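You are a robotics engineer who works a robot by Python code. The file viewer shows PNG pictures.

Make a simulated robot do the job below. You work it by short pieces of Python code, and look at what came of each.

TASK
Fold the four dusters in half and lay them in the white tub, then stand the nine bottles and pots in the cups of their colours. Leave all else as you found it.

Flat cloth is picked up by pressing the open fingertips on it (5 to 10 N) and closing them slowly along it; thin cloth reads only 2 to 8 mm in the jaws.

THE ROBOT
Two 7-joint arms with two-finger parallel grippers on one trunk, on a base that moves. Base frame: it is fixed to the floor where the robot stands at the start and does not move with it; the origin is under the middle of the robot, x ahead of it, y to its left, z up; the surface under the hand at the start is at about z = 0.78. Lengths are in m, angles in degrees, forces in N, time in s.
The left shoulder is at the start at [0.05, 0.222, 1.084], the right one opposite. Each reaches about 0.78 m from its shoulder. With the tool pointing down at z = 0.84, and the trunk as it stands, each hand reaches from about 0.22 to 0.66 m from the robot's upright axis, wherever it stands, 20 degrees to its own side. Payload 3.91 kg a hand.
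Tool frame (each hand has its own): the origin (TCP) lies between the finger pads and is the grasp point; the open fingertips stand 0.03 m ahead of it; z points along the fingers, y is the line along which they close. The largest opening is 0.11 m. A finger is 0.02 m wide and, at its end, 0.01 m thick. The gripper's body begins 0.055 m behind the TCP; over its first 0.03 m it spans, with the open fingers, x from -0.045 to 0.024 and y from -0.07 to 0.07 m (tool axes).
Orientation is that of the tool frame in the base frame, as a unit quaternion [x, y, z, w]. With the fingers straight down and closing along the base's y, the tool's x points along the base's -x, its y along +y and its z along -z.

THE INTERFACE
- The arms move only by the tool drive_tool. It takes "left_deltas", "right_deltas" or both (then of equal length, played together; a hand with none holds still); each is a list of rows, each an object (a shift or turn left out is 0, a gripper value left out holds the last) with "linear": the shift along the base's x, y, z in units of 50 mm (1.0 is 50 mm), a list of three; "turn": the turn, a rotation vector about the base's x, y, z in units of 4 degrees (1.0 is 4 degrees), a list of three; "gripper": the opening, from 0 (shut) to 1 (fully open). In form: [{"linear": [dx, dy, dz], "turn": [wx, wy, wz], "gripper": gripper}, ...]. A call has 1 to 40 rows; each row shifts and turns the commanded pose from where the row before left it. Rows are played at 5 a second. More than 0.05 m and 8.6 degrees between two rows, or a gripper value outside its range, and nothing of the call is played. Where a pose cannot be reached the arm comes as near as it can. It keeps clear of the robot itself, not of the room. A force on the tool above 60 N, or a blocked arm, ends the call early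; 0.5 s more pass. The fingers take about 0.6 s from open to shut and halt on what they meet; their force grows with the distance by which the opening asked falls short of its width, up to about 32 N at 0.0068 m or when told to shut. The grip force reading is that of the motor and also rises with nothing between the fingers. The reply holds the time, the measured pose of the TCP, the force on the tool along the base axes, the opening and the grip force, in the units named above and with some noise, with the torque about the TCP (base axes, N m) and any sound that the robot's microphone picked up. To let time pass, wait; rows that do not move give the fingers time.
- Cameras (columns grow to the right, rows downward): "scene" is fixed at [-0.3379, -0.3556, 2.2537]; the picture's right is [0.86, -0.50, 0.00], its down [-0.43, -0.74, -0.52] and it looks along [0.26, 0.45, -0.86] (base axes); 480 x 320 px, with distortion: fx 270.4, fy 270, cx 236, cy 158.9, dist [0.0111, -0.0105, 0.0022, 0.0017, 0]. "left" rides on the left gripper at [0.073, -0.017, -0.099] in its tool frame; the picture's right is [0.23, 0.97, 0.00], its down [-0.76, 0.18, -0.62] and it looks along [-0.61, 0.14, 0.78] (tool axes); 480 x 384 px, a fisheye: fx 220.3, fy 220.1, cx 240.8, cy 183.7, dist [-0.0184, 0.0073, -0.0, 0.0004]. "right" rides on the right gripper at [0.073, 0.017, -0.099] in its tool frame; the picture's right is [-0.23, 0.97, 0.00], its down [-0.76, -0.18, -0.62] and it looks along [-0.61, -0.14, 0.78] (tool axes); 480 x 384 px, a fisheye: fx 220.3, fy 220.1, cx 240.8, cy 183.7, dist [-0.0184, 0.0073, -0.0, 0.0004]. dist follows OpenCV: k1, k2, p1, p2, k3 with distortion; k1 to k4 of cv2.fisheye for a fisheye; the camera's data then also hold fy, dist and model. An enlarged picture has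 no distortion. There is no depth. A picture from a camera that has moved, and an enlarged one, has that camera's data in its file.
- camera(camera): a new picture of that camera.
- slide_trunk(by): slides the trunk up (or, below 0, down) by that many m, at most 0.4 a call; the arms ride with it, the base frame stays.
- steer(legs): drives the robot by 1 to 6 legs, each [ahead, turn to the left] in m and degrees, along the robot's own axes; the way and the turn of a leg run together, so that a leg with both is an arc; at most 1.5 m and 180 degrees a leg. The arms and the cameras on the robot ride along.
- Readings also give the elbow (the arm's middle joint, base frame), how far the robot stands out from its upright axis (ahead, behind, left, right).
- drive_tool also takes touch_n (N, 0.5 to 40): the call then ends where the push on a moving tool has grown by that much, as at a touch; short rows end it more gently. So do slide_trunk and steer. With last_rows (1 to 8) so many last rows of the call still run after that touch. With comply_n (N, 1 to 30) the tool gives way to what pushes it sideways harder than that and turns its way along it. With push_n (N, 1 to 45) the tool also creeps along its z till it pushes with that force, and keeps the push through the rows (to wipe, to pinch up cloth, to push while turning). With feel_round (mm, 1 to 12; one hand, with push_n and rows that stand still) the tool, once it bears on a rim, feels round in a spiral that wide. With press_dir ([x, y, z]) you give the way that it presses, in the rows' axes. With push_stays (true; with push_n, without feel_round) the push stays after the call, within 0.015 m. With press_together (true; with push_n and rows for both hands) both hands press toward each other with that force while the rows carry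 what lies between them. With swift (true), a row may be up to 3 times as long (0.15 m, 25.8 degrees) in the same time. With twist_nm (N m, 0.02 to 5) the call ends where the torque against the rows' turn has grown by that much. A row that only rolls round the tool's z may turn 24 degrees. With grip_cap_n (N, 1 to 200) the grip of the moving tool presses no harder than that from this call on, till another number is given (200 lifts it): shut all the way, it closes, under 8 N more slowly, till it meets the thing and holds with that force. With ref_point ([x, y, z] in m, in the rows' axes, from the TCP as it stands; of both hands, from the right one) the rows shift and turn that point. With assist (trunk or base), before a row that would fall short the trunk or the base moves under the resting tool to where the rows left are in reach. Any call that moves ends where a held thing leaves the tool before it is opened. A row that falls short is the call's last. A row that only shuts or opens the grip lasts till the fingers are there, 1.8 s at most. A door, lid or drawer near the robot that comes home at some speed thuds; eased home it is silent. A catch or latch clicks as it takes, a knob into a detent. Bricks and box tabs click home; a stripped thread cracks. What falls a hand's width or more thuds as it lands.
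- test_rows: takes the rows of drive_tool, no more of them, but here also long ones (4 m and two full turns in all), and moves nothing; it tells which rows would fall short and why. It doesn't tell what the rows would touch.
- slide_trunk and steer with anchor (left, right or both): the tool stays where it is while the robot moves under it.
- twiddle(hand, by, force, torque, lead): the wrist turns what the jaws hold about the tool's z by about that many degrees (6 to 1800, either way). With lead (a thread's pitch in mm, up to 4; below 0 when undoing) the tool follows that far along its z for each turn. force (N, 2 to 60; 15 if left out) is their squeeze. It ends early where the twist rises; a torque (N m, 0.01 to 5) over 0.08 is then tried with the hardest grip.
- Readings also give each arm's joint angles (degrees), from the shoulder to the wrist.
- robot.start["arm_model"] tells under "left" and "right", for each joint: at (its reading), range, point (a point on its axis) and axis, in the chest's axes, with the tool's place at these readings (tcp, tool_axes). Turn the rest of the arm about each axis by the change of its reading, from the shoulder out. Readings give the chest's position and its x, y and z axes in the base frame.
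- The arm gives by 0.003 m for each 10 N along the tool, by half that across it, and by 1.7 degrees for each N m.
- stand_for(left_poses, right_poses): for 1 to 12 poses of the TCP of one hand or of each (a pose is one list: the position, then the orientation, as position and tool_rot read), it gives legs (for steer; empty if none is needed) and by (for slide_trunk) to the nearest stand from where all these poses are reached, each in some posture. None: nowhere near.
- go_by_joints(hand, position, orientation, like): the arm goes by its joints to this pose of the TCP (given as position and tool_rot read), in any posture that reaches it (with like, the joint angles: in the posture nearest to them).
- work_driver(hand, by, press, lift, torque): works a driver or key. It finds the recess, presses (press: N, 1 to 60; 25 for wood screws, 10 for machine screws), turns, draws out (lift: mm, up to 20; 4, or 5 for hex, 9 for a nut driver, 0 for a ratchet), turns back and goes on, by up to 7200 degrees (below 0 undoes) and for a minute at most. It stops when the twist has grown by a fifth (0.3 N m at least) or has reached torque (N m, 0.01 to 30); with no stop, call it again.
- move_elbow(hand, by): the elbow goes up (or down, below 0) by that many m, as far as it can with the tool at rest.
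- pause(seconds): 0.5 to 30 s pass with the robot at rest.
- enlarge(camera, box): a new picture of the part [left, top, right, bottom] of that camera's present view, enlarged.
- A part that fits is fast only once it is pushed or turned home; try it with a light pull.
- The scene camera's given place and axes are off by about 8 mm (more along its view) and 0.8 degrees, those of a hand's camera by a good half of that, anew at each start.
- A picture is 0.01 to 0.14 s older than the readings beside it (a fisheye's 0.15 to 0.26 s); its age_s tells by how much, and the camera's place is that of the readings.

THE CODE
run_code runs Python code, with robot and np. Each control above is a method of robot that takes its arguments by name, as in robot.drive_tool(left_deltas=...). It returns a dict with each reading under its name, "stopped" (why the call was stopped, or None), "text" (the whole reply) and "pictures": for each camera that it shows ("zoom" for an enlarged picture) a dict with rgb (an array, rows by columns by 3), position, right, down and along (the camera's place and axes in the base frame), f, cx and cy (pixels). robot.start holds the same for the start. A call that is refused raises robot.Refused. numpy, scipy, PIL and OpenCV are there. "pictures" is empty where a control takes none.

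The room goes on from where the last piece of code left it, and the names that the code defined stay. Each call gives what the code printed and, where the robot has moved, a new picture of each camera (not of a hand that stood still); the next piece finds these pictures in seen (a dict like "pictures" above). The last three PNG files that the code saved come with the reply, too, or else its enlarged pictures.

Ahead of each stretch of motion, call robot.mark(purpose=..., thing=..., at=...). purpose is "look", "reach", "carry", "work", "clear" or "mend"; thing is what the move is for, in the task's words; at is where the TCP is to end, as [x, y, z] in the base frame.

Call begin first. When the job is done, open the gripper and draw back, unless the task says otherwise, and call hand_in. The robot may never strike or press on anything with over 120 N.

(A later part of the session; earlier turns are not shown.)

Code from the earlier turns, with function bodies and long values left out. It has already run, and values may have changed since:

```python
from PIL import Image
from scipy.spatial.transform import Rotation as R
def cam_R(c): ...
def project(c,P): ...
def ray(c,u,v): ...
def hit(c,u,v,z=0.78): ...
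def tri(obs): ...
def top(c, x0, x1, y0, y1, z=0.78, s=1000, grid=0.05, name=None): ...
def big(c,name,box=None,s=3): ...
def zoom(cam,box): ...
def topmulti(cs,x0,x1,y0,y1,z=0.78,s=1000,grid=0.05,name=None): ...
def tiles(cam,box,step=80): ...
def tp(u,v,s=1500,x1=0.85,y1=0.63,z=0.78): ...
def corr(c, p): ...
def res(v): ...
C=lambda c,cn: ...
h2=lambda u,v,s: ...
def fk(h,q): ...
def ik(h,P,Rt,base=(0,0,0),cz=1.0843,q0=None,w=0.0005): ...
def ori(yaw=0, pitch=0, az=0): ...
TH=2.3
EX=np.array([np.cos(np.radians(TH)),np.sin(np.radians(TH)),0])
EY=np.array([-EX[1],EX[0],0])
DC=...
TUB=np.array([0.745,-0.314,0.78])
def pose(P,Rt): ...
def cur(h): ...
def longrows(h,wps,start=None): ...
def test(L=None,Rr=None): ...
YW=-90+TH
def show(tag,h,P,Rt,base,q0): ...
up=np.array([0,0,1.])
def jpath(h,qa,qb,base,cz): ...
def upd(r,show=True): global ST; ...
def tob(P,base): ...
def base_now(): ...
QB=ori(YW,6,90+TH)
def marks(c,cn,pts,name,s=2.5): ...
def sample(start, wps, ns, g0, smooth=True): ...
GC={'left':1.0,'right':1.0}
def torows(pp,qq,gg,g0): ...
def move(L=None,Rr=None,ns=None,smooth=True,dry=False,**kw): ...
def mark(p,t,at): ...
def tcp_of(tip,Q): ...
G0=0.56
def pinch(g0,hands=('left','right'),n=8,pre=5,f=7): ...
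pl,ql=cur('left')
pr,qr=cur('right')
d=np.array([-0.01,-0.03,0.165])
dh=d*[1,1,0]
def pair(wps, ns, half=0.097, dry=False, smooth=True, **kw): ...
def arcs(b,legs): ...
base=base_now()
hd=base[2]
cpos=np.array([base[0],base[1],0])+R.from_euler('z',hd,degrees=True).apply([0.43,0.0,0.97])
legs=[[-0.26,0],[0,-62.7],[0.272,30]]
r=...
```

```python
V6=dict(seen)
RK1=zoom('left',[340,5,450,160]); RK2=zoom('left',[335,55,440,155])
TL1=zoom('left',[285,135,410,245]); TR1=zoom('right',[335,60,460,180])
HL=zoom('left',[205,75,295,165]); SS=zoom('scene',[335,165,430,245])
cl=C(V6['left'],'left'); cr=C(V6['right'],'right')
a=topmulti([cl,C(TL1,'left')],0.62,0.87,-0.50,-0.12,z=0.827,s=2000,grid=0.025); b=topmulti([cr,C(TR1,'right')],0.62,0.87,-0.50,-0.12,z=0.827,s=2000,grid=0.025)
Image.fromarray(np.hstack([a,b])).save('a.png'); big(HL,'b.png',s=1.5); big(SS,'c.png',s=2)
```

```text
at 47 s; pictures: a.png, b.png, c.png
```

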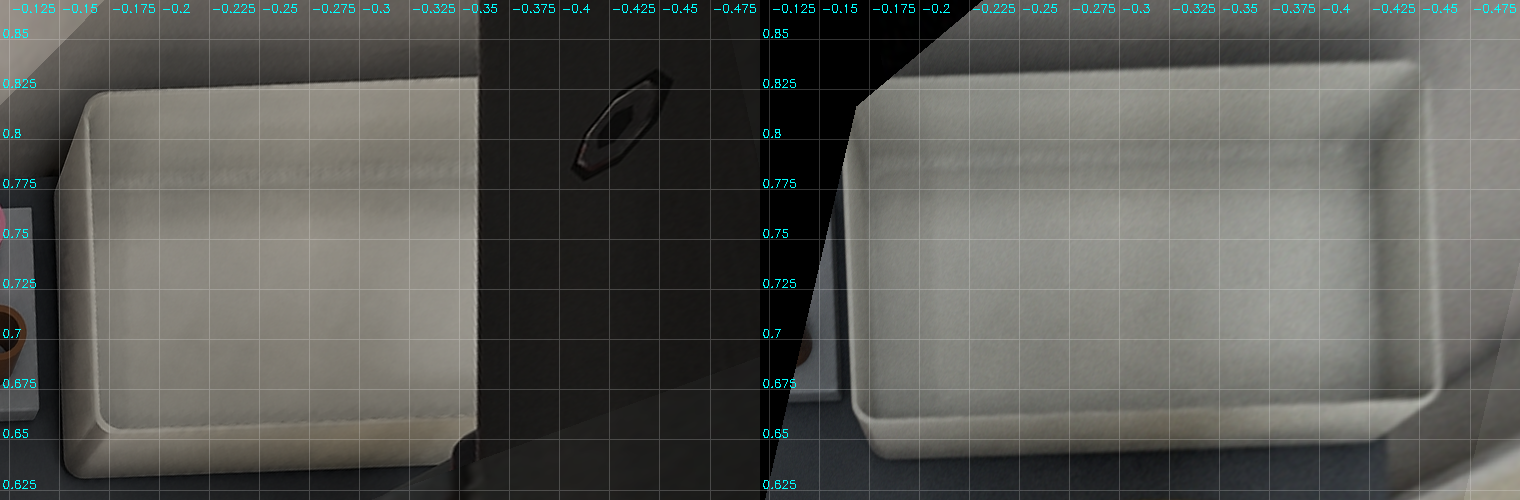

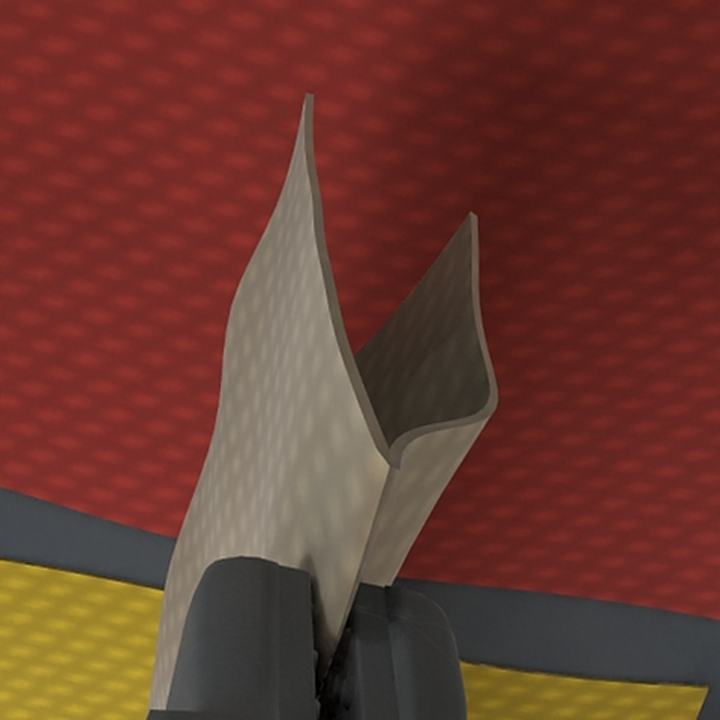

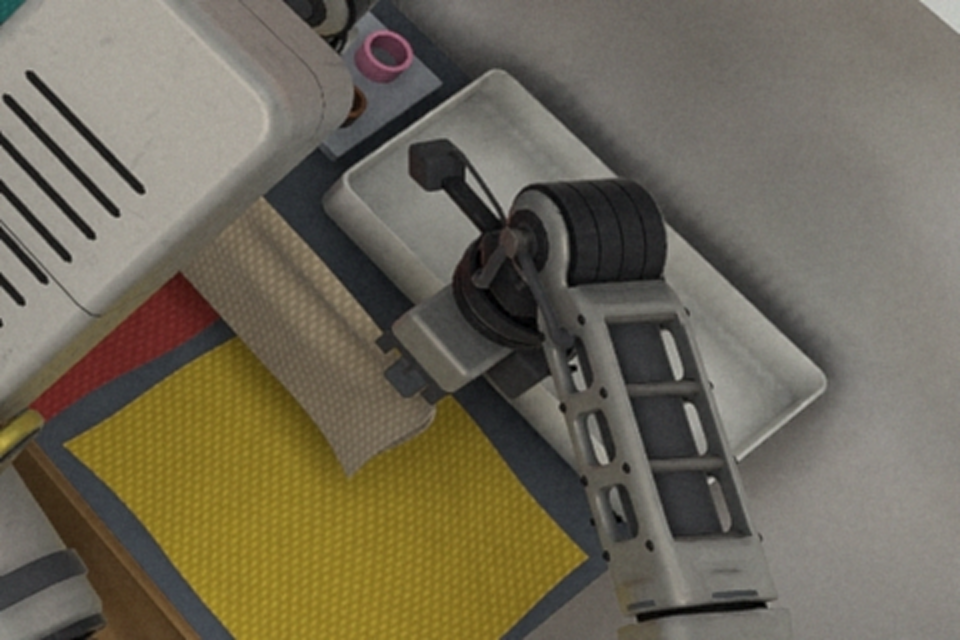

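```python
TUB=np.array([0.746,-0.3125,0.784])
def tubp(u,z,v=0): return TUB+u*EX+v*EY+z*up
def QT(t): return ori(YW,t,TH)
mark('carry','beige duster',tubp(-0.04,0.045,0.097))
r=pair([(tubp(-0.09,0.18,0.012),TH,QT(28)),(tubp(0.02,0.16),TH,QT(46)),(tubp(0.05,0.125),TH,QT(50))],[7,5,4])
```

```text
t 51.2 stopped: None base [0.0702, -0.1758, -5.0] chest [0.0676, -0.1754, 1.1195]
  left [0.7694, -0.2147, 0.9286] [0.628, 0.654, 0.305, 0.291] F [-2.1, -3.8, -1.3] w 0.0025 g 25.2 q [85.6, -1.5, -98.1, 44.2, 45.3, -56.8, -18.5] el [0.429, -0.012, 1.094]
  right [0.7773, -0.4083, 0.929] [0.628, 0.654, 0.304, 0.292] F [0.0, 0.9, 0.9] w 0.0023 g 29.4 q [81.1, 23.1, -86.3, 54.6, -124.8, 41.6, -52.3] el [0.366, -0.524, 1.077]
  * left joints allow a turn about the tool's z of [160.0, -230.0]
  * right joints allow a turn about the tool's z of [250.0, -130.0]
  * stops so far 2
at 52 s; pictures: scene, right, left
```

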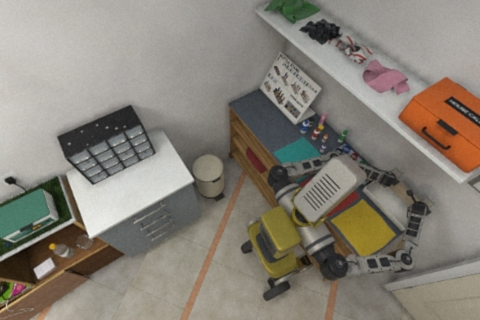

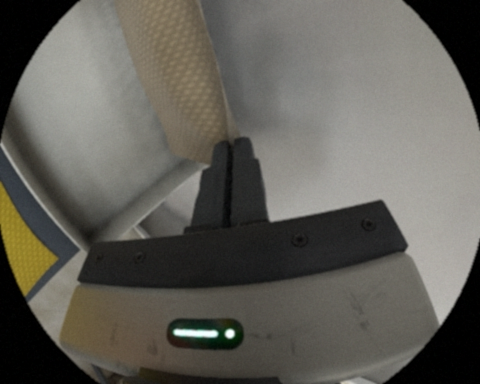

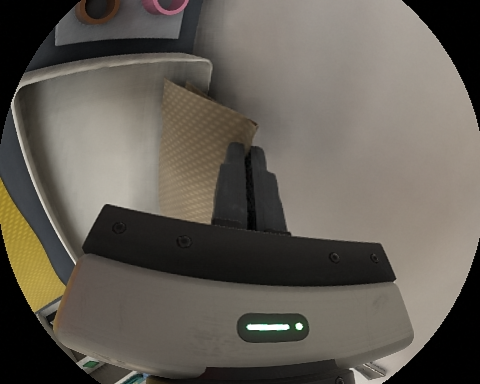

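```python
V7=dict(seen)
def tubc(P): d=np.array(P)-TUB; return np.array([d@EX,d@EY,d[2]])
def hitv(c,u,v,vv):
    d=ray(c,u,v); s=(vv-(c['position']-TUB)@EY)/(d@EY); return tubc(c['position']+s*d)
cl=C(seen['left'],'left'); cr=C(seen['right'],'right')
print('near layer hem, left',hitv(cl,163.5,79,0.124),hitv(cl,163.5,79,0.12),'far layer',hitv(cl,187,81,0.124))
print('right hem',hitv(cr,169,152,-0.124))
HL=zoom('left',[140,55,270,165]); big(HL,'b.png',s=1.5); SS=zoom('scene',[355,165,430,240]); big(SS,'c.png',s=2)
RK3=zoom('left',[50,0,200,50])
```

```text
near layer hem, left [0.049 0.124 0.023] [0.058 0.12  0.009] far layer [0.065 0.124 0.037]
right hem [ 0.059 -0.124  0.007]
at 52 s; pictures: b.png, c.png
```

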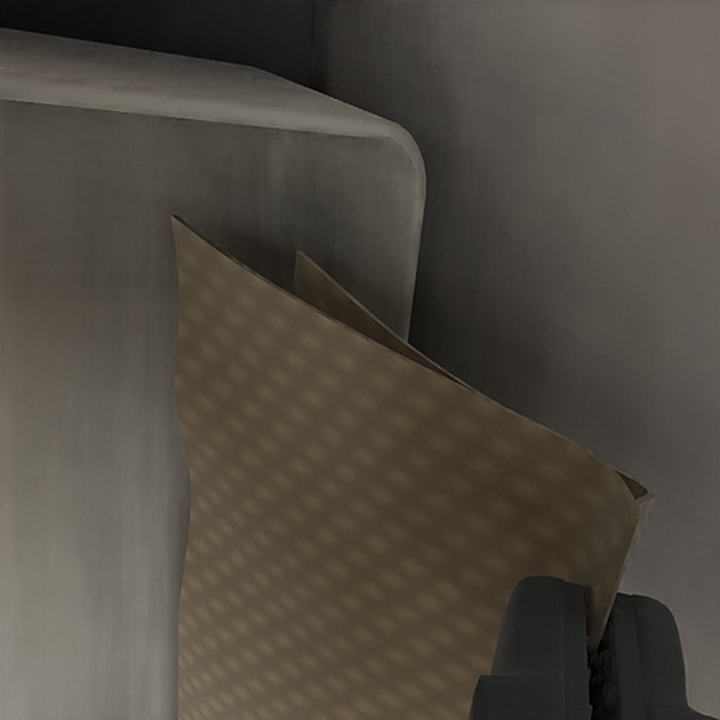

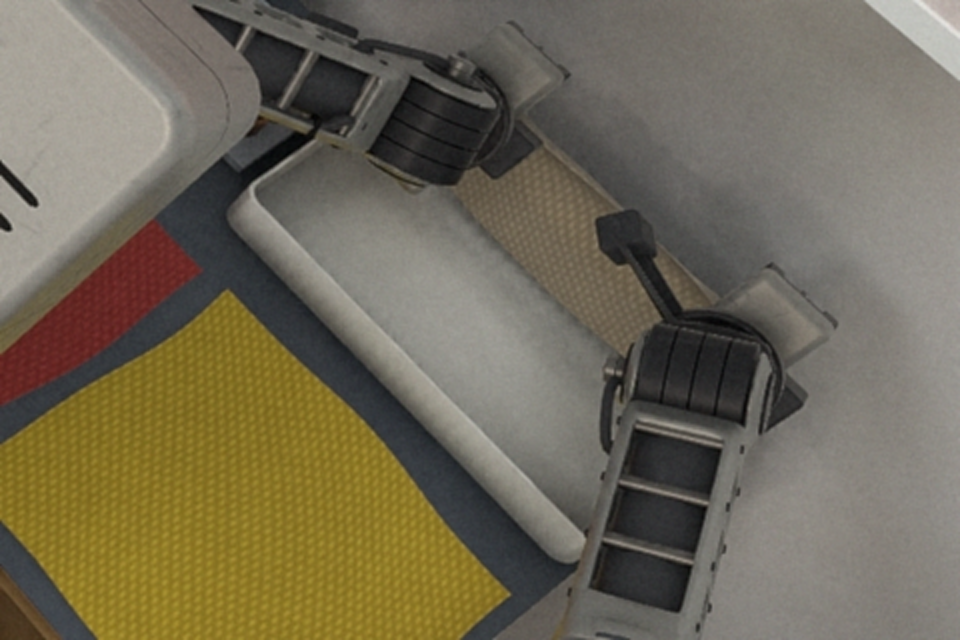

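```python
def laydown(dz=0.0,ue=-0.039):
    return pair([(tubp(0.055,0.106+dz),TH,QT(50)),(tubp(0.027,0.093+dz),TH,QT(45)),(tubp(-0.008,0.068+dz),TH,QT(37)),(tubp(ue+0.008,0.038+dz),TH,QT(28)),(tubp(ue,0.015+dz),TH,QT(22))],[2,3,3,3,3])
r=laydown()
```

```text
t 54.8 stopped: None base [0.0702, -0.1758, -5.0] chest [0.0675, -0.1754, 1.1195]
  left [0.6913, -0.2174, 0.8264] [0.68, 0.708, 0.135, 0.135] F [-1.8, -1.6, 0.6] w 0.0025 g 24.8 q [77.0, -2.1, -90.2, 41.9, 62.6, -67.4, -32.7] el [0.422, -0.015, 1.053]
  right [0.6991, -0.4112, 0.8272] [0.68, 0.708, 0.139, 0.132] F [1.6, 0.2, 1.2] w 0.0023 g 29.5 q [76.5, 22.2, -87.6, 52.5, -108.1, 60.2, -63.2] el [0.364, -0.519, 1.055]
  * left joints allow a turn about the tool's z of [140.0, -210.0]
  * right joints allow a turn about the tool's z of [240.0, -110.0]
  * stops so far 2
at 55 s; pictures: scene, right, left
```

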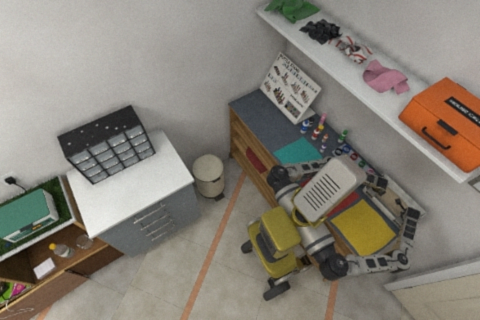

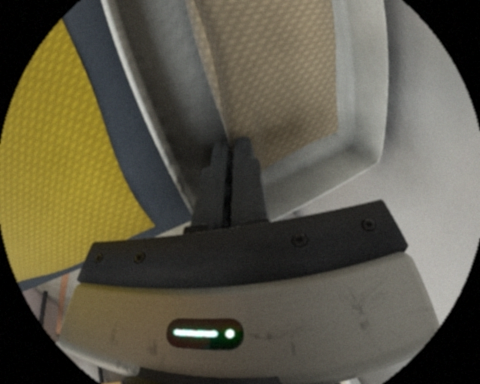

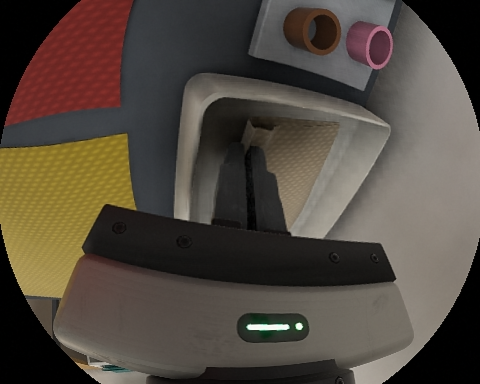

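```python
V8=dict(seen)
RK4=zoom('left',[270,0,405,85])
HL=zoom('left',[220,95,350,215]); big(HL,'b.png',s=1.8)
HR=zoom('right',[170,30,350,180]); big(HR,'c.png',s=1.5)
cl=C(seen['left'],'left'); cr=C(seen['right'],'right')
print(tubc(hit(cl,339,122,0.787)),tubc(hit(cr,339,131,0.787)),tubc(hit(cr,331,2,0.787)))
```

```text
[0.054 0.126 0.003] [ 0.068 -0.122  0.003] [ 0.073 -0.003  0.003]
at 55 s; pictures: b.png, c.png
```

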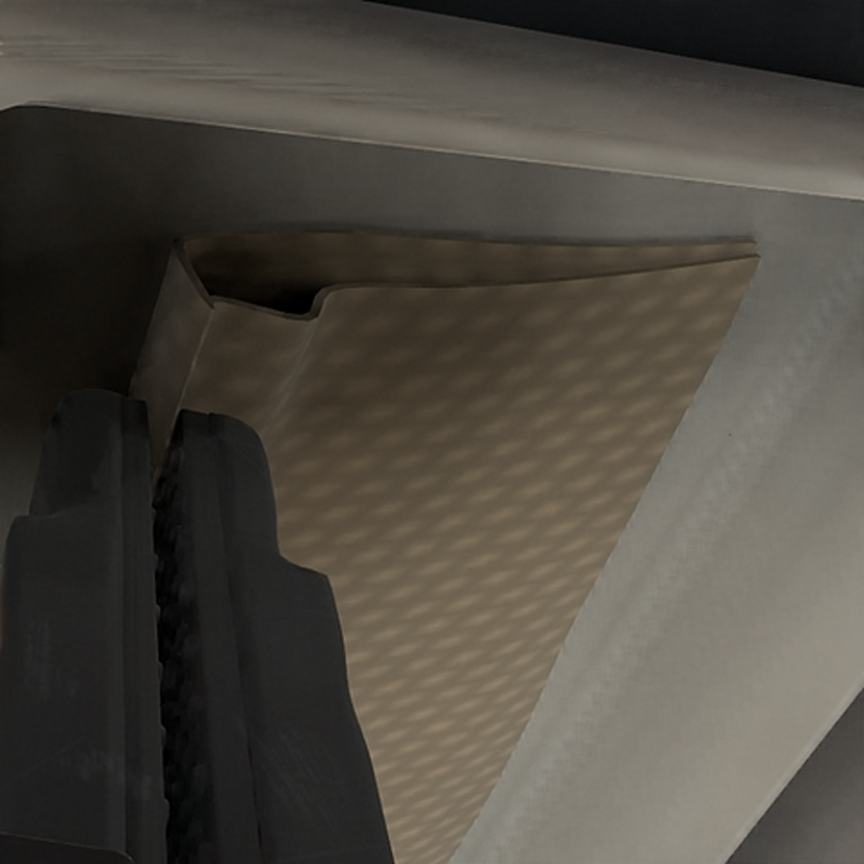

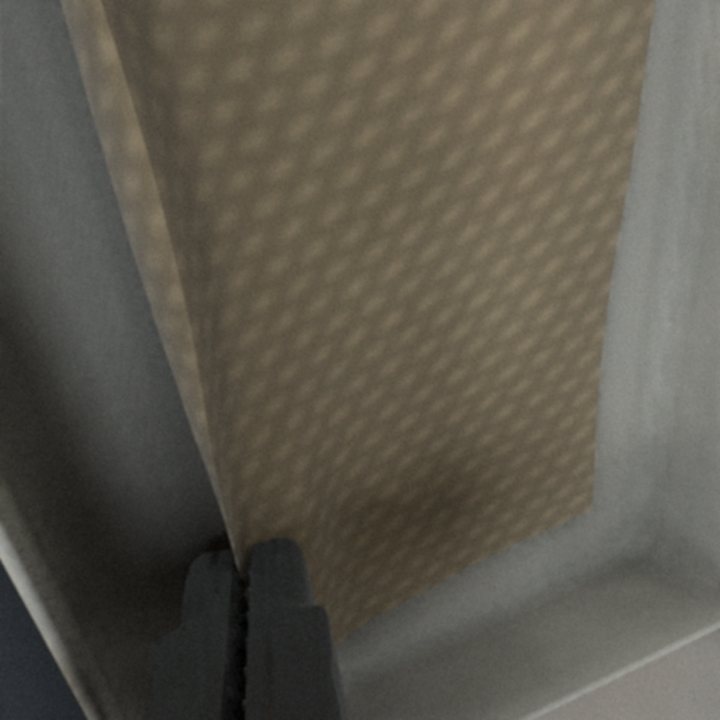

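```python
def release(dz=0.0,ue=-0.039,end=None):
    mark('clear',CURTHING,tubp(-0.11,0.15,0.097))
    return pair([(tubp(ue,0.015+dz),TH,QT(22),0.16),(tubp(ue,0.016+dz),TH,QT(22),0.16),(tubp(ue-0.012,0.055+dz),TH,QT(22),0.16),(tubp(-0.11,0.125),TH,QT(15),0.4)],[1,2,3,4])
CURTHING='beige duster'
r=release()
```

```text
t 57.3 stopped: None base [0.0702, -0.1758, -5.0] chest [0.0676, -0.1754, 1.1208]
  left [0.6248, -0.2202, 0.9389] [0.687, 0.715, 0.095, 0.09] F [-2.6, -0.9, -0.2] w 0.0439 g 0.1 q [87.9, 6.6, -86.1, 66.5, 72.7, -86.7, -22.8] el [0.435, 0.029, 1.111]
  right [0.6325, -0.4147, 0.9379] [0.687, 0.714, 0.095, 0.092] F [2.0, -1.6, 0.5] w 0.0441 g 0.1 q [87.9, 34.1, -86.5, 76.3, -101.1, 79.4, -54.5] el [0.341, -0.574, 1.113]
  * left joints allow a turn about the tool's z of [150.0, -200.0]
  * right joints allow a turn about the tool's z of [230.0, -110.0]
  * stops so far 2
at 57 s; pictures: scene, right, left
```

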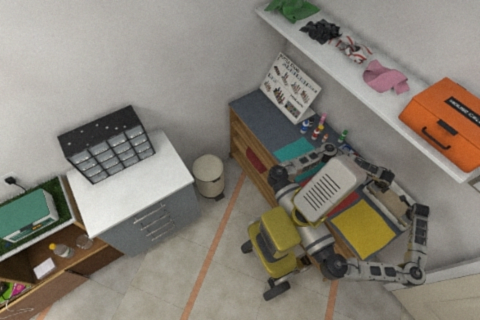

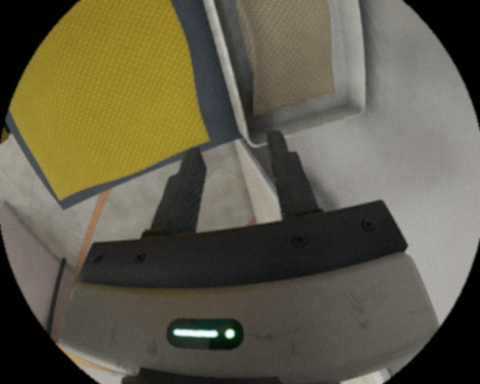

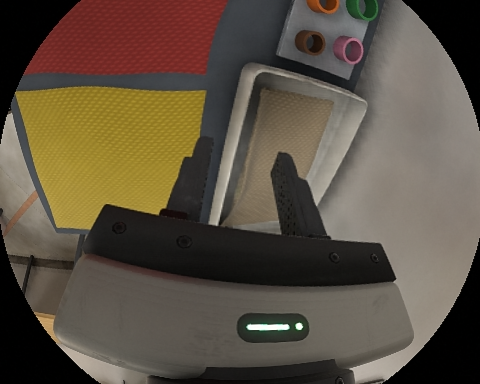

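```python
V9=dict(seen); RK5=zoom('left',[275,0,390,80])
def tubview(name='a.png',z=0.789):
    out=[]
    for h in ('left','right'):
        c=C(seen[h],h); uv=project(c,np.array([tubp(a,0.005,b) for a in (-0.08,0.08) for b in (-0.14,0,0.14)]))
        lo=np.maximum(uv.min(0),0); hi=np.minimum(uv.max(0),[480,384])
        cs=[c]
        try: cs.append(C(zoom(h,[lo[0],lo[1],hi[0],hi[1]]),h))
        except Exception as e: print(e)
        out.append(topmulti(cs,0.64,0.85,-0.48,-0.14,z=z,s=2200,grid=0.025))
    Image.fromarray(np.hstack(out)).save(name)
tubview()
big(zoom('left',[235,70,345,170]),'b.png',s=1.8); big(zoom('right',[225,10,350,130]),'c.png',s=1.8)
```

```text
at 57 s; pictures: a.png, b.png, c.png
```

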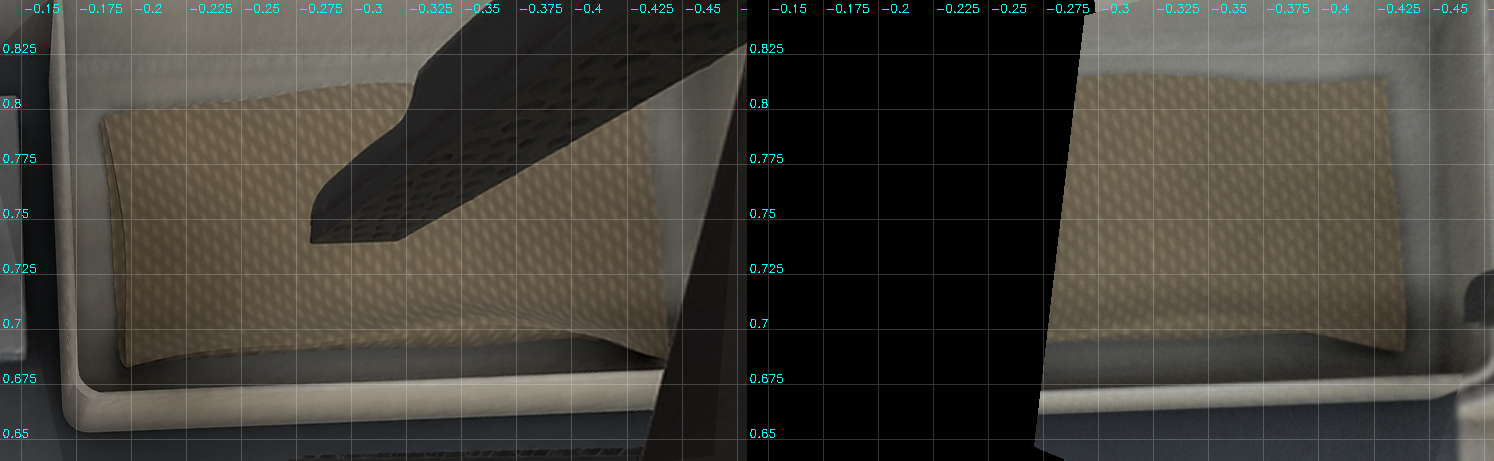

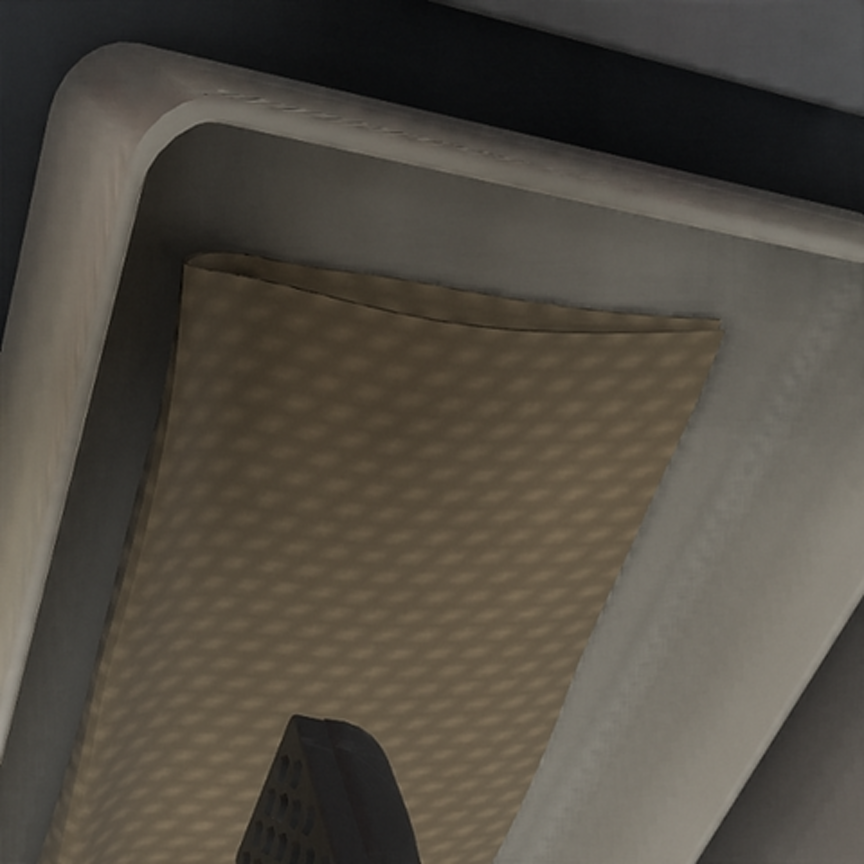

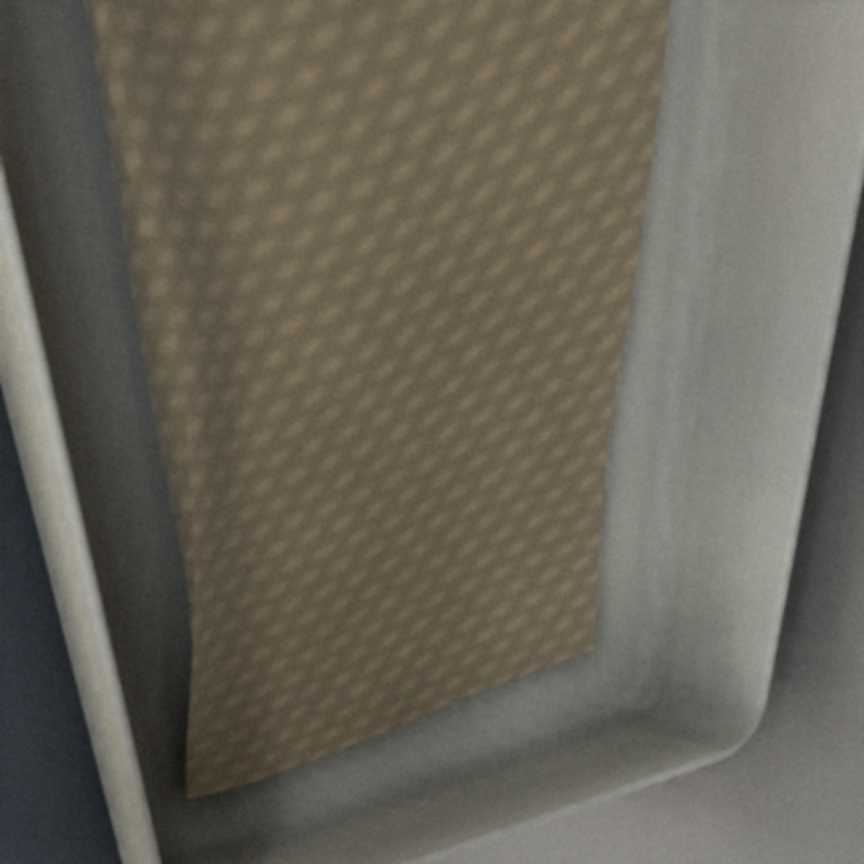

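```python
def pinch(g0,hands=('left','right'),pre=4,f=7):
    rows=[{'linear':[0,0,0]} for _ in range(pre)]+[{'gripper':float(g)} for g in np.linspace(g0,0.16,6)[1:]]+[{'gripper':0.0},{'linear':[0,0,0]}]
    r=upd(robot.drive_tool(**{h+'_deltas':rows for h in hands},push_n=f))
    for h in hands: GC[h]=0.0
    return r
CURTHING='yellow duster'; c=DC['yellow']; Q0=ori(YW)
mark('reach',CURTHING,c+0.097*EY+0.03*up)
r=pair([(c+0.06*up+0.015*EX,TH,Q0,G0),(c+0.008*up,TH,Q0,G0)],[4,4])
if r:
    mark('work',CURTHING,c+0.097*EY+0.03*up); r=pinch(G0)
```

```text
t 59.4 stopped: None base [0.0702, -0.1758, -5.0] chest [0.0676, -0.1754, 1.1193]
  left [0.4988, -0.2404, 0.817] [0.693, 0.721, 0.0, -0.001] F [-2.3, -1.6, 0.9] w 0.0612 g 0.0 q [73.8, 7.7, -90.0, 80.6, 74.5, -85.4, -9.1] el [0.423, 0.036, 1.036]
  right [0.5072, -0.4345, 0.818] [0.693, 0.721, -0.002, -0.002] F [1.6, 0.7, 0.5] w 0.0617 g 0.1 q [76.2, 45.9, -91.8, 94.5, -100.4, 79.5, -47.6] el [0.294, -0.619, 1.066]
  * left joints allow a turn about the tool's z of [160.0, -210.0]
  * right joints allow a turn about the tool's z of [220.0, -120.0]
  * stops so far 2
t 68.0 stopped: None base [0.0702, -0.1758, -5.0] chest [0.0666, -0.175, 1.1193]
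  left [0.4989, -0.2412, 0.8116] [0.694, 0.72, 0.003, 0.001] F [-1.0, 0.1, 5.6] w 0.0025 g 31.0 q [73.2, 7.3, -90.4, 79.8, 73.7, -84.9, -9.4] el [0.423, 0.034, 1.033]
  right [0.5068, -0.4336, 0.812] [0.693, 0.721, 0.0, -0.001] F [0.2, 0.4, 9.1] w 0.0044 g 3.4 q [75.3, 45.7, -91.8, 94.1, -101.0, 78.5, -47.6] el [0.294, -0.618, 1.062]
  * left_mean force [-1.39, -0.38, 5.86]
  * right_mean force [0.77, 0.28, 6.52]
  * left joints allow a turn about the tool's z of [160.0, -210.0]
  * right joints allow a turn about the tool's z of [220.0, -120.0]
  * stops so far 2
at 68 s; pictures: scene, right, left
```

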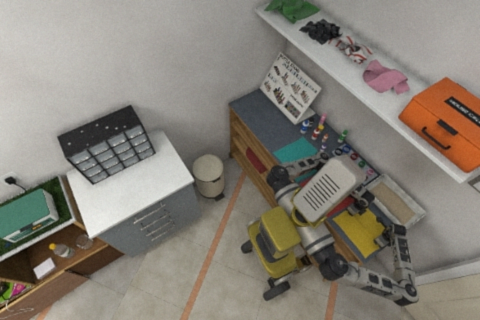

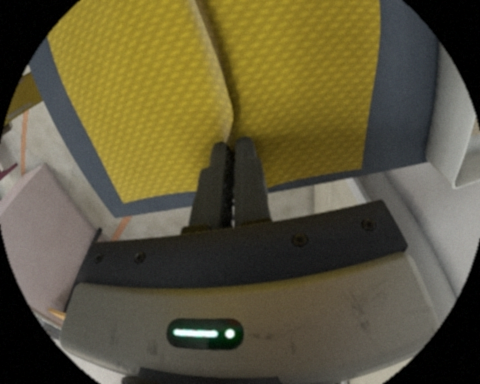

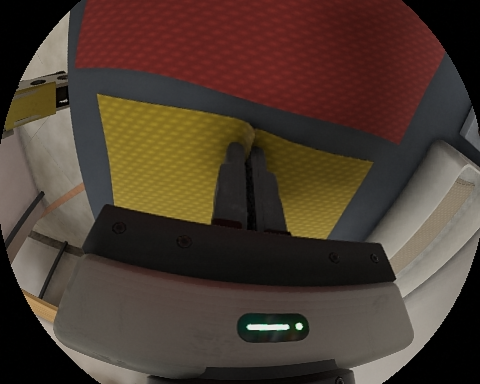

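```python
r=upd(robot.drive_tool(right_deltas=[{'gripper':0.03},{'gripper':0.0}]))
def ridgeview(c0):
    out=[top(C(robot.camera(camera=h)['pictures'][h],h),c0[0]-0.14,c0[0]+0.14,c0[1]-0.145,c0[1]+0.145,z=0.781,s=2000,grid=0.025) for h in ('left','right')]
    Image.fromarray(np.hstack(out)).save('a.png')
ridgeview(c)
```

```text
t 69.0 stopped: None base [0.0702, -0.1758, -5.0] chest [0.067, -0.1752, 1.1193]
  left [0.499, -0.2413, 0.8116] [0.694, 0.72, 0.003, -0.001] F [-1.9, 0.8, 7.1] w 0.0025 g 30.5 q [73.2, 7.3, -90.3, 79.9, 73.8, -85.0, -9.4] el [0.423, 0.034, 1.033]
  right [0.5071, -0.4331, 0.8123] [0.692, 0.722, 0.0, -0.001] F [1.9, -0.4, -0.1] w 0.0023 g 31.3 q [75.4, 45.6, -91.8, 94.2, -101.0, 78.7, -47.6] el [0.294, -0.618, 1.063]
  * left_mean force [-1.74, 0.77, 7.05]
  * right_mean force [1.39, -0.1, -0.02]
  * right joints allow a turn about the tool's z of [220.0, -120.0]
  * stops so far 2
at 69 s; pictures: scene, a.png
```

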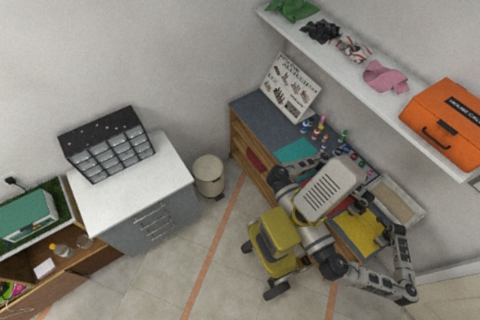

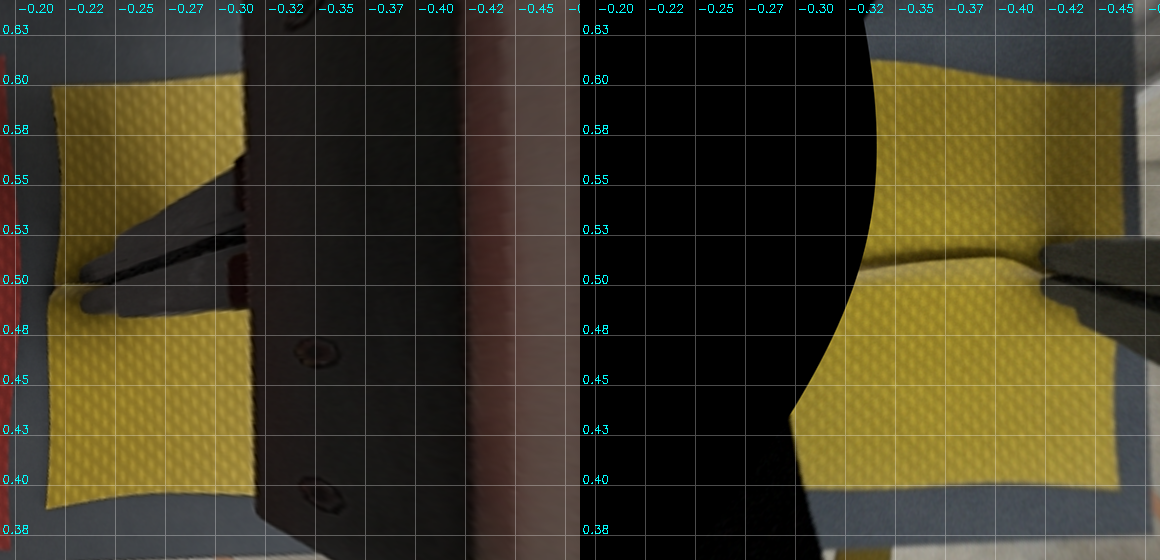

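```python
def carry(c,dz,mid=None,ns=None):
    mark('carry',CURTHING,tubp(-0.04,0.045,0.097))
    w=[(c+0.02*up,TH,Q0),(c+0.13*up+0.008*EX,TH,QT(5))]+(mid or [])+[(tubp(-0.09,0.18,0.0 if not mid else 0.012),TH,QT(28)),(tubp(0.02,0.165+dz/2),TH,QT(46)),(tubp(0.05,0.127+dz),TH,QT(50))]
    return pair(w,ns or [2,5,6,5,4])
r=carry(c,0.005)
```

```text
t 73.9 stopped: None base [0.0702, -0.1758, -5.0] chest [0.0675, -0.1754, 1.1152]
  left [0.7693, -0.2141, 0.9303] [0.629, 0.654, 0.3, 0.294] F [-3.3, -2.6, 1.2] w 0.0025 g 30.3 q [84.7, -0.6, -94.1, 45.3, 43.2, -57.9, -20.3] el [0.43, -0.008, 1.086]
  right [0.7767, -0.4095, 0.9294] [0.629, 0.655, 0.302, 0.291] F [-1.7, 1.7, 1.7] w 0.0025 g 32.6 q [80.6, 23.3, -84.1, 54.8, -125.2, 43.1, -53.6] el [0.366, -0.525, 1.072]
  * left joints allow a turn about the tool's z of [160.0, -230.0]
  * right joints allow a turn about the tool's z of [250.0, -130.0]
  * stops so far 2
at 74 s; pictures: scene, right, left
```

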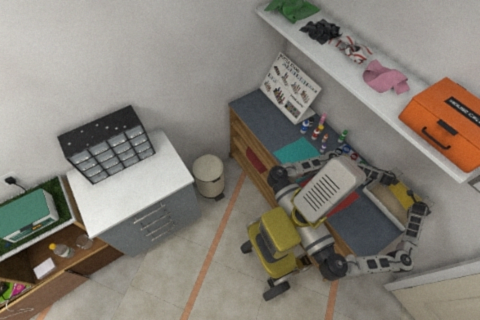

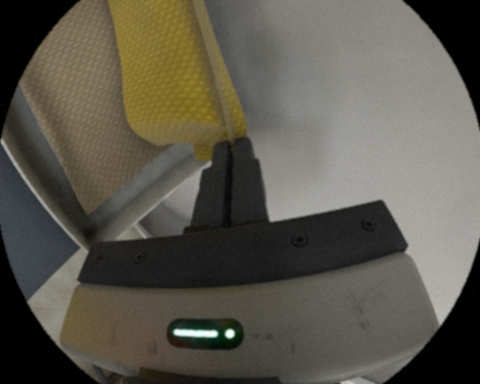

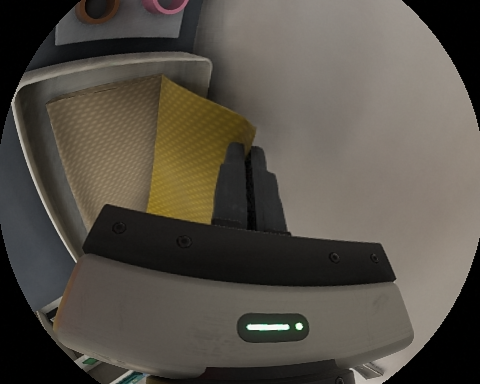

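```python
V10=dict(seen)
big(zoom('right',[105,40,260,180]),'a.png',s=1.8); big(zoom('left',[130,55,270,185]),'b.png',s=1.5); SS=zoom('scene',[365,170,430,230]); big(SS,'c.png',s=2)
```

```text
at 75 s; pictures: a.png, b.png, c.png
```

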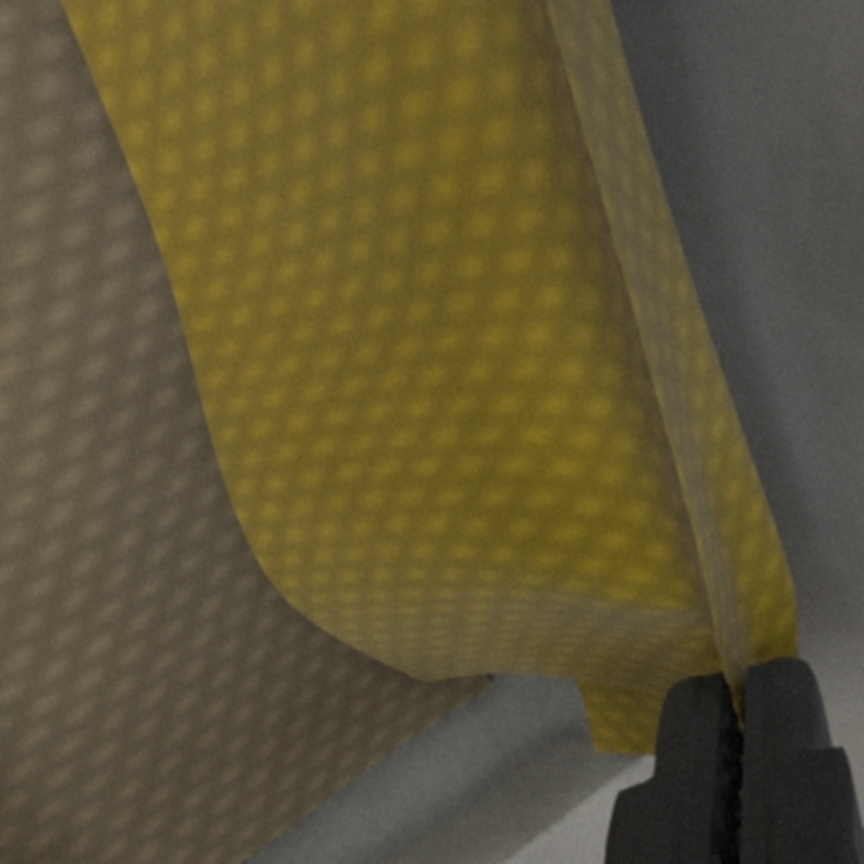

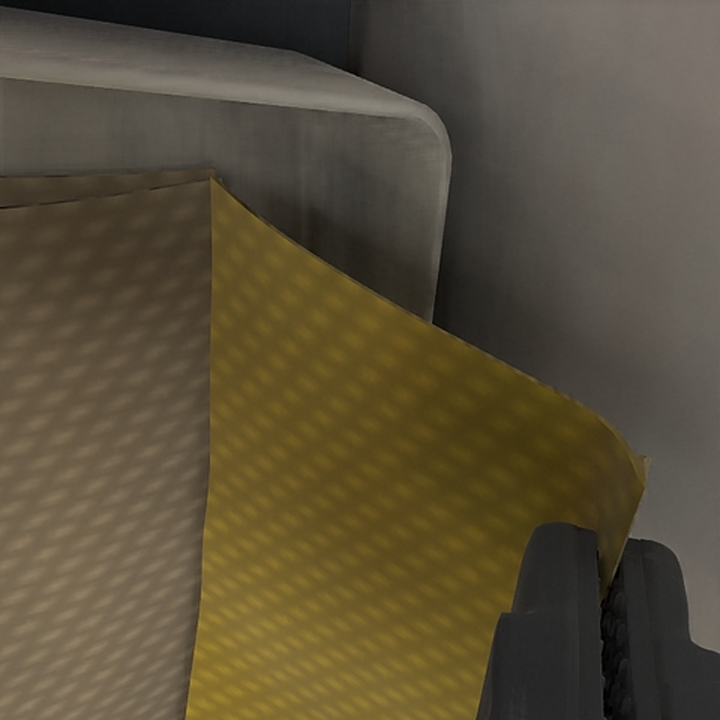

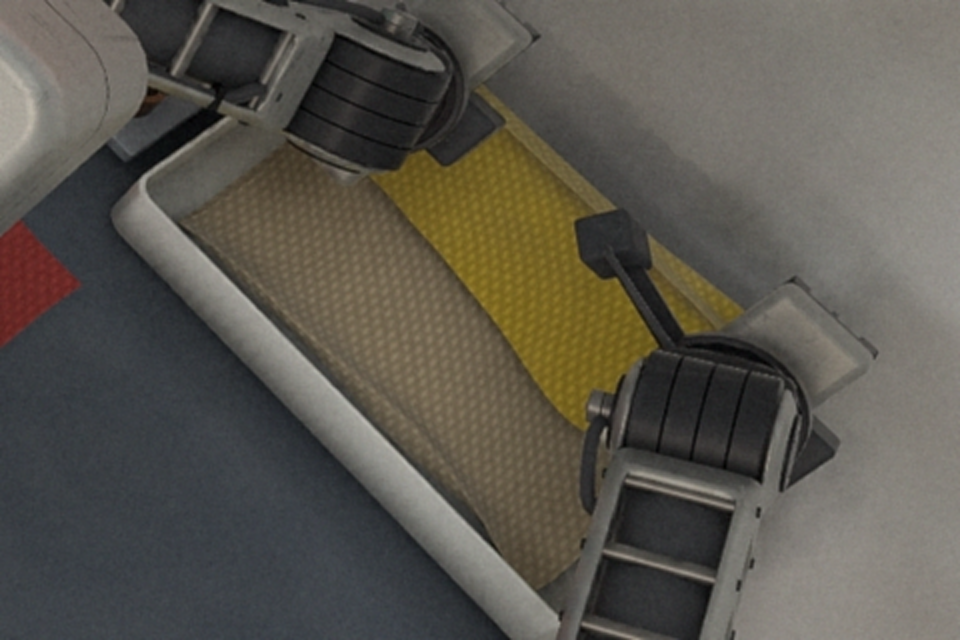

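```python
def laydown2(dz,ue=-0.040,te=27,first=True):
    w=[(tubp(0.073,0.120+dz),TH,QT(57)),(tubp(0.072,0.100+dz),TH,QT(57)),(tubp(0.040,0.090+dz),TH,QT(50)),(tubp(0.0,0.069+dz),TH,QT(41)),(tubp(ue+0.011,0.038+dz),TH,QT(32)),(tubp(ue,0.016+dz),TH,QT(te))]
    ns=[3,2,3,3,3,3]
    return pair(w if first else w[1:],ns if first else ns[1:],half=0.096)
r=laydown2(0.006)
```

```text
t 78.7 stopped: None base [0.0702, -0.1758, -5.0] chest [0.0676, -0.1755, 1.1146]
  left [0.6886, -0.2185, 0.8323] [0.674, 0.7, 0.171, 0.161] F [-2.4, -3.2, 1.0] w 0.0025 g 30.1 q [77.4, 0.9, -91.1, 50.7, 56.1, -68.0, -25.3] el [0.425, 0.001, 1.049]
  right [0.6962, -0.4111, 0.833] [0.673, 0.701, 0.171, 0.165] F [1.7, 0.4, 1.8] w 0.0023 g 32.3 q [75.7, 26.7, -86.3, 61.7, -114.8, 57.7, -56.8] el [0.353, -0.54, 1.048]
  * left joints allow a turn about the tool's z of [150.0, -230.0]
  * right joints allow a turn about the tool's z of [250.0, -120.0]
  * stops so far 2
at 79 s; pictures: scene, right, left
```

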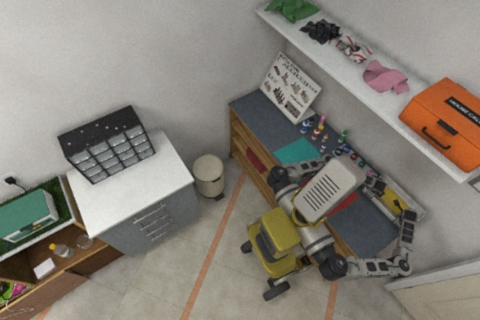

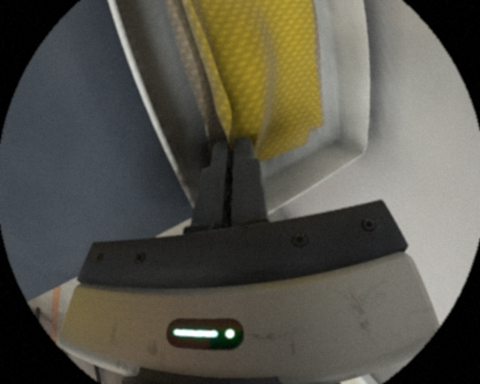

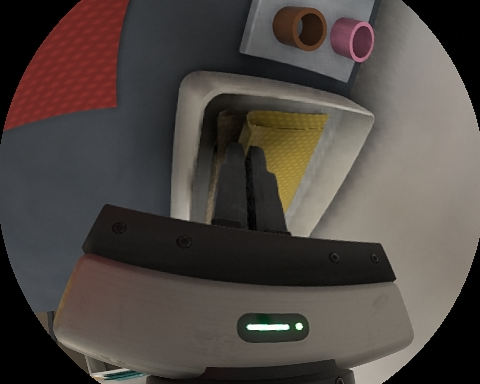

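```python
V11=dict(seen); RK6=zoom('left',[262,0,385,75])
big(zoom('left',[205,95,340,215]),'b.png',s=1.8); big(zoom('right',[165,20,340,180]),'c.png',s=1.8)
```

```text
at 79 s; pictures: b.png, c.png
```

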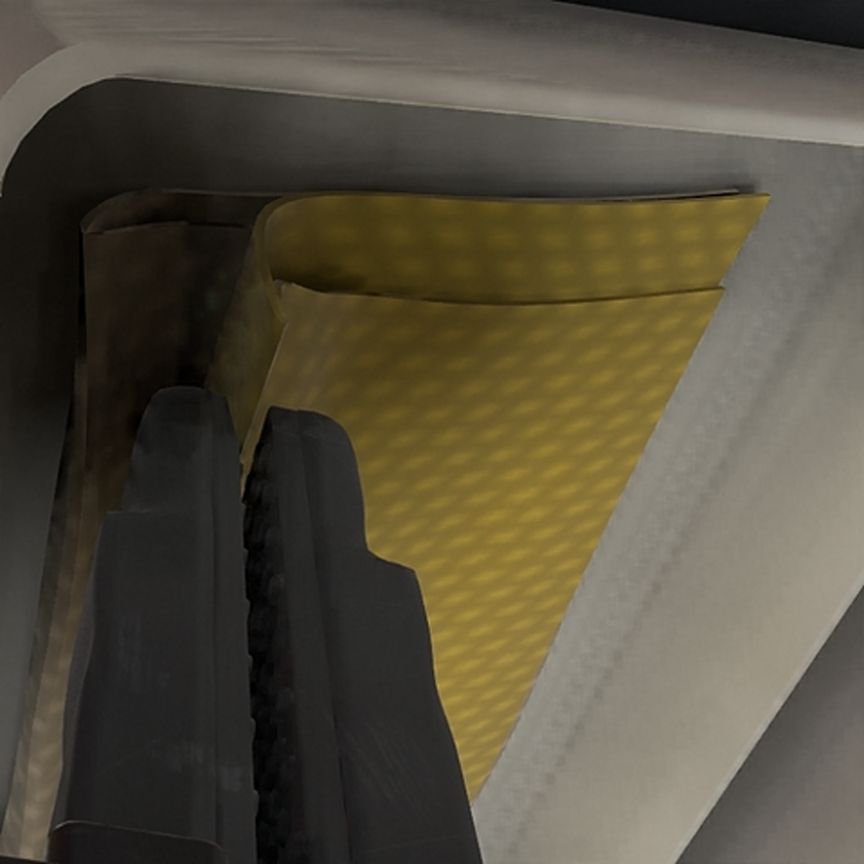

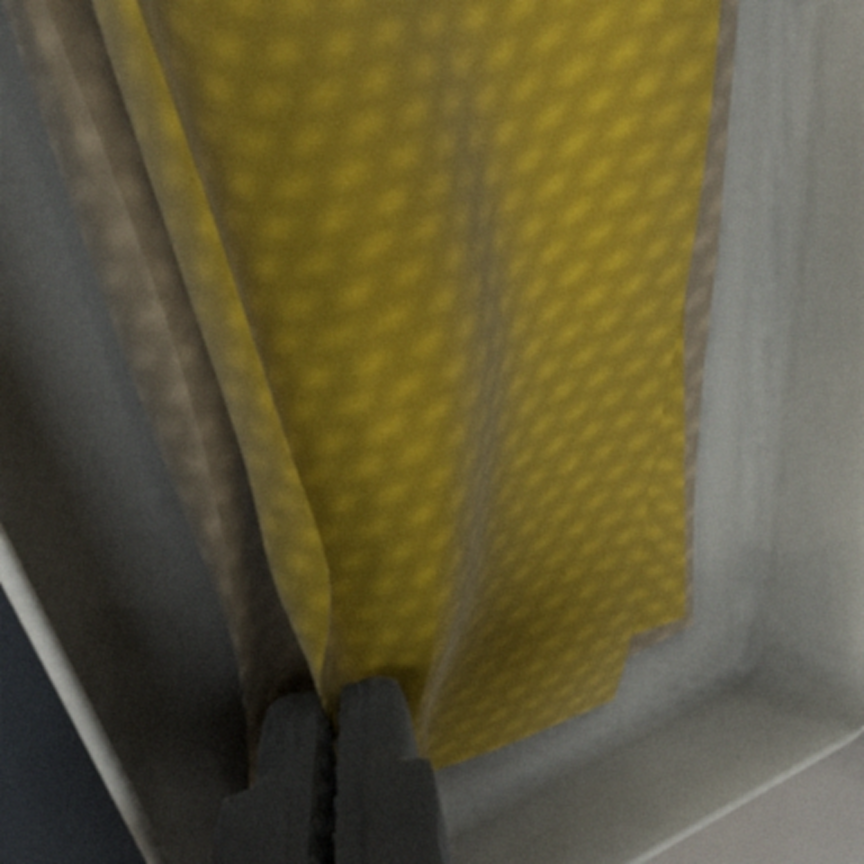

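```python
def release(dz,ue=-0.040,te=27,end=None):
    end=tubp(-0.11,0.125) if end is None else end
    mark('clear',CURTHING,end+0.097*EY+0.03*up)
    return pair([(tubp(ue,0.016+dz),TH,QT(te),0.16),(tubp(ue,0.017+dz),TH,QT(te),0.16),(tubp(ue-0.018,0.052+dz),TH,QT(te),0.16),(end,TH,QT(15),0.4)],[1,2,3,4])
r=release(0.006,end=tubp(-0.115,0.135,0.03))
tubview(z=0.795)
```

```text
t 81.3 stopped: None base [0.0702, -0.1759, -5.0] chest [0.0677, -0.1755, 1.1156]
  left [0.618, -0.1906, 0.9492] [0.686, 0.716, 0.094, 0.091] F [-2.4, -1.7, -0.9] w 0.0445 g 0.1 q [87.2, 12.7, -82.3, 74.2, 71.5, -90.4, -22.2] el [0.434, 0.061, 1.104]
  right [0.6258, -0.3843, 0.9482] [0.688, 0.715, 0.093, 0.088] F [1.4, 0.7, -2.1] w 0.0441 g 0.1 q [87.5, 31.2, -82.8, 78.0, -102.5, 83.8, -50.7] el [0.349, -0.561, 1.106]
  * left joints allow a turn about the tool's z of [150.0, -220.0]
  * right joints allow a turn about the tool's z of [250.0, -120.0]
  * stops so far 2
at 81 s; pictures: scene, right, left, a.png
```

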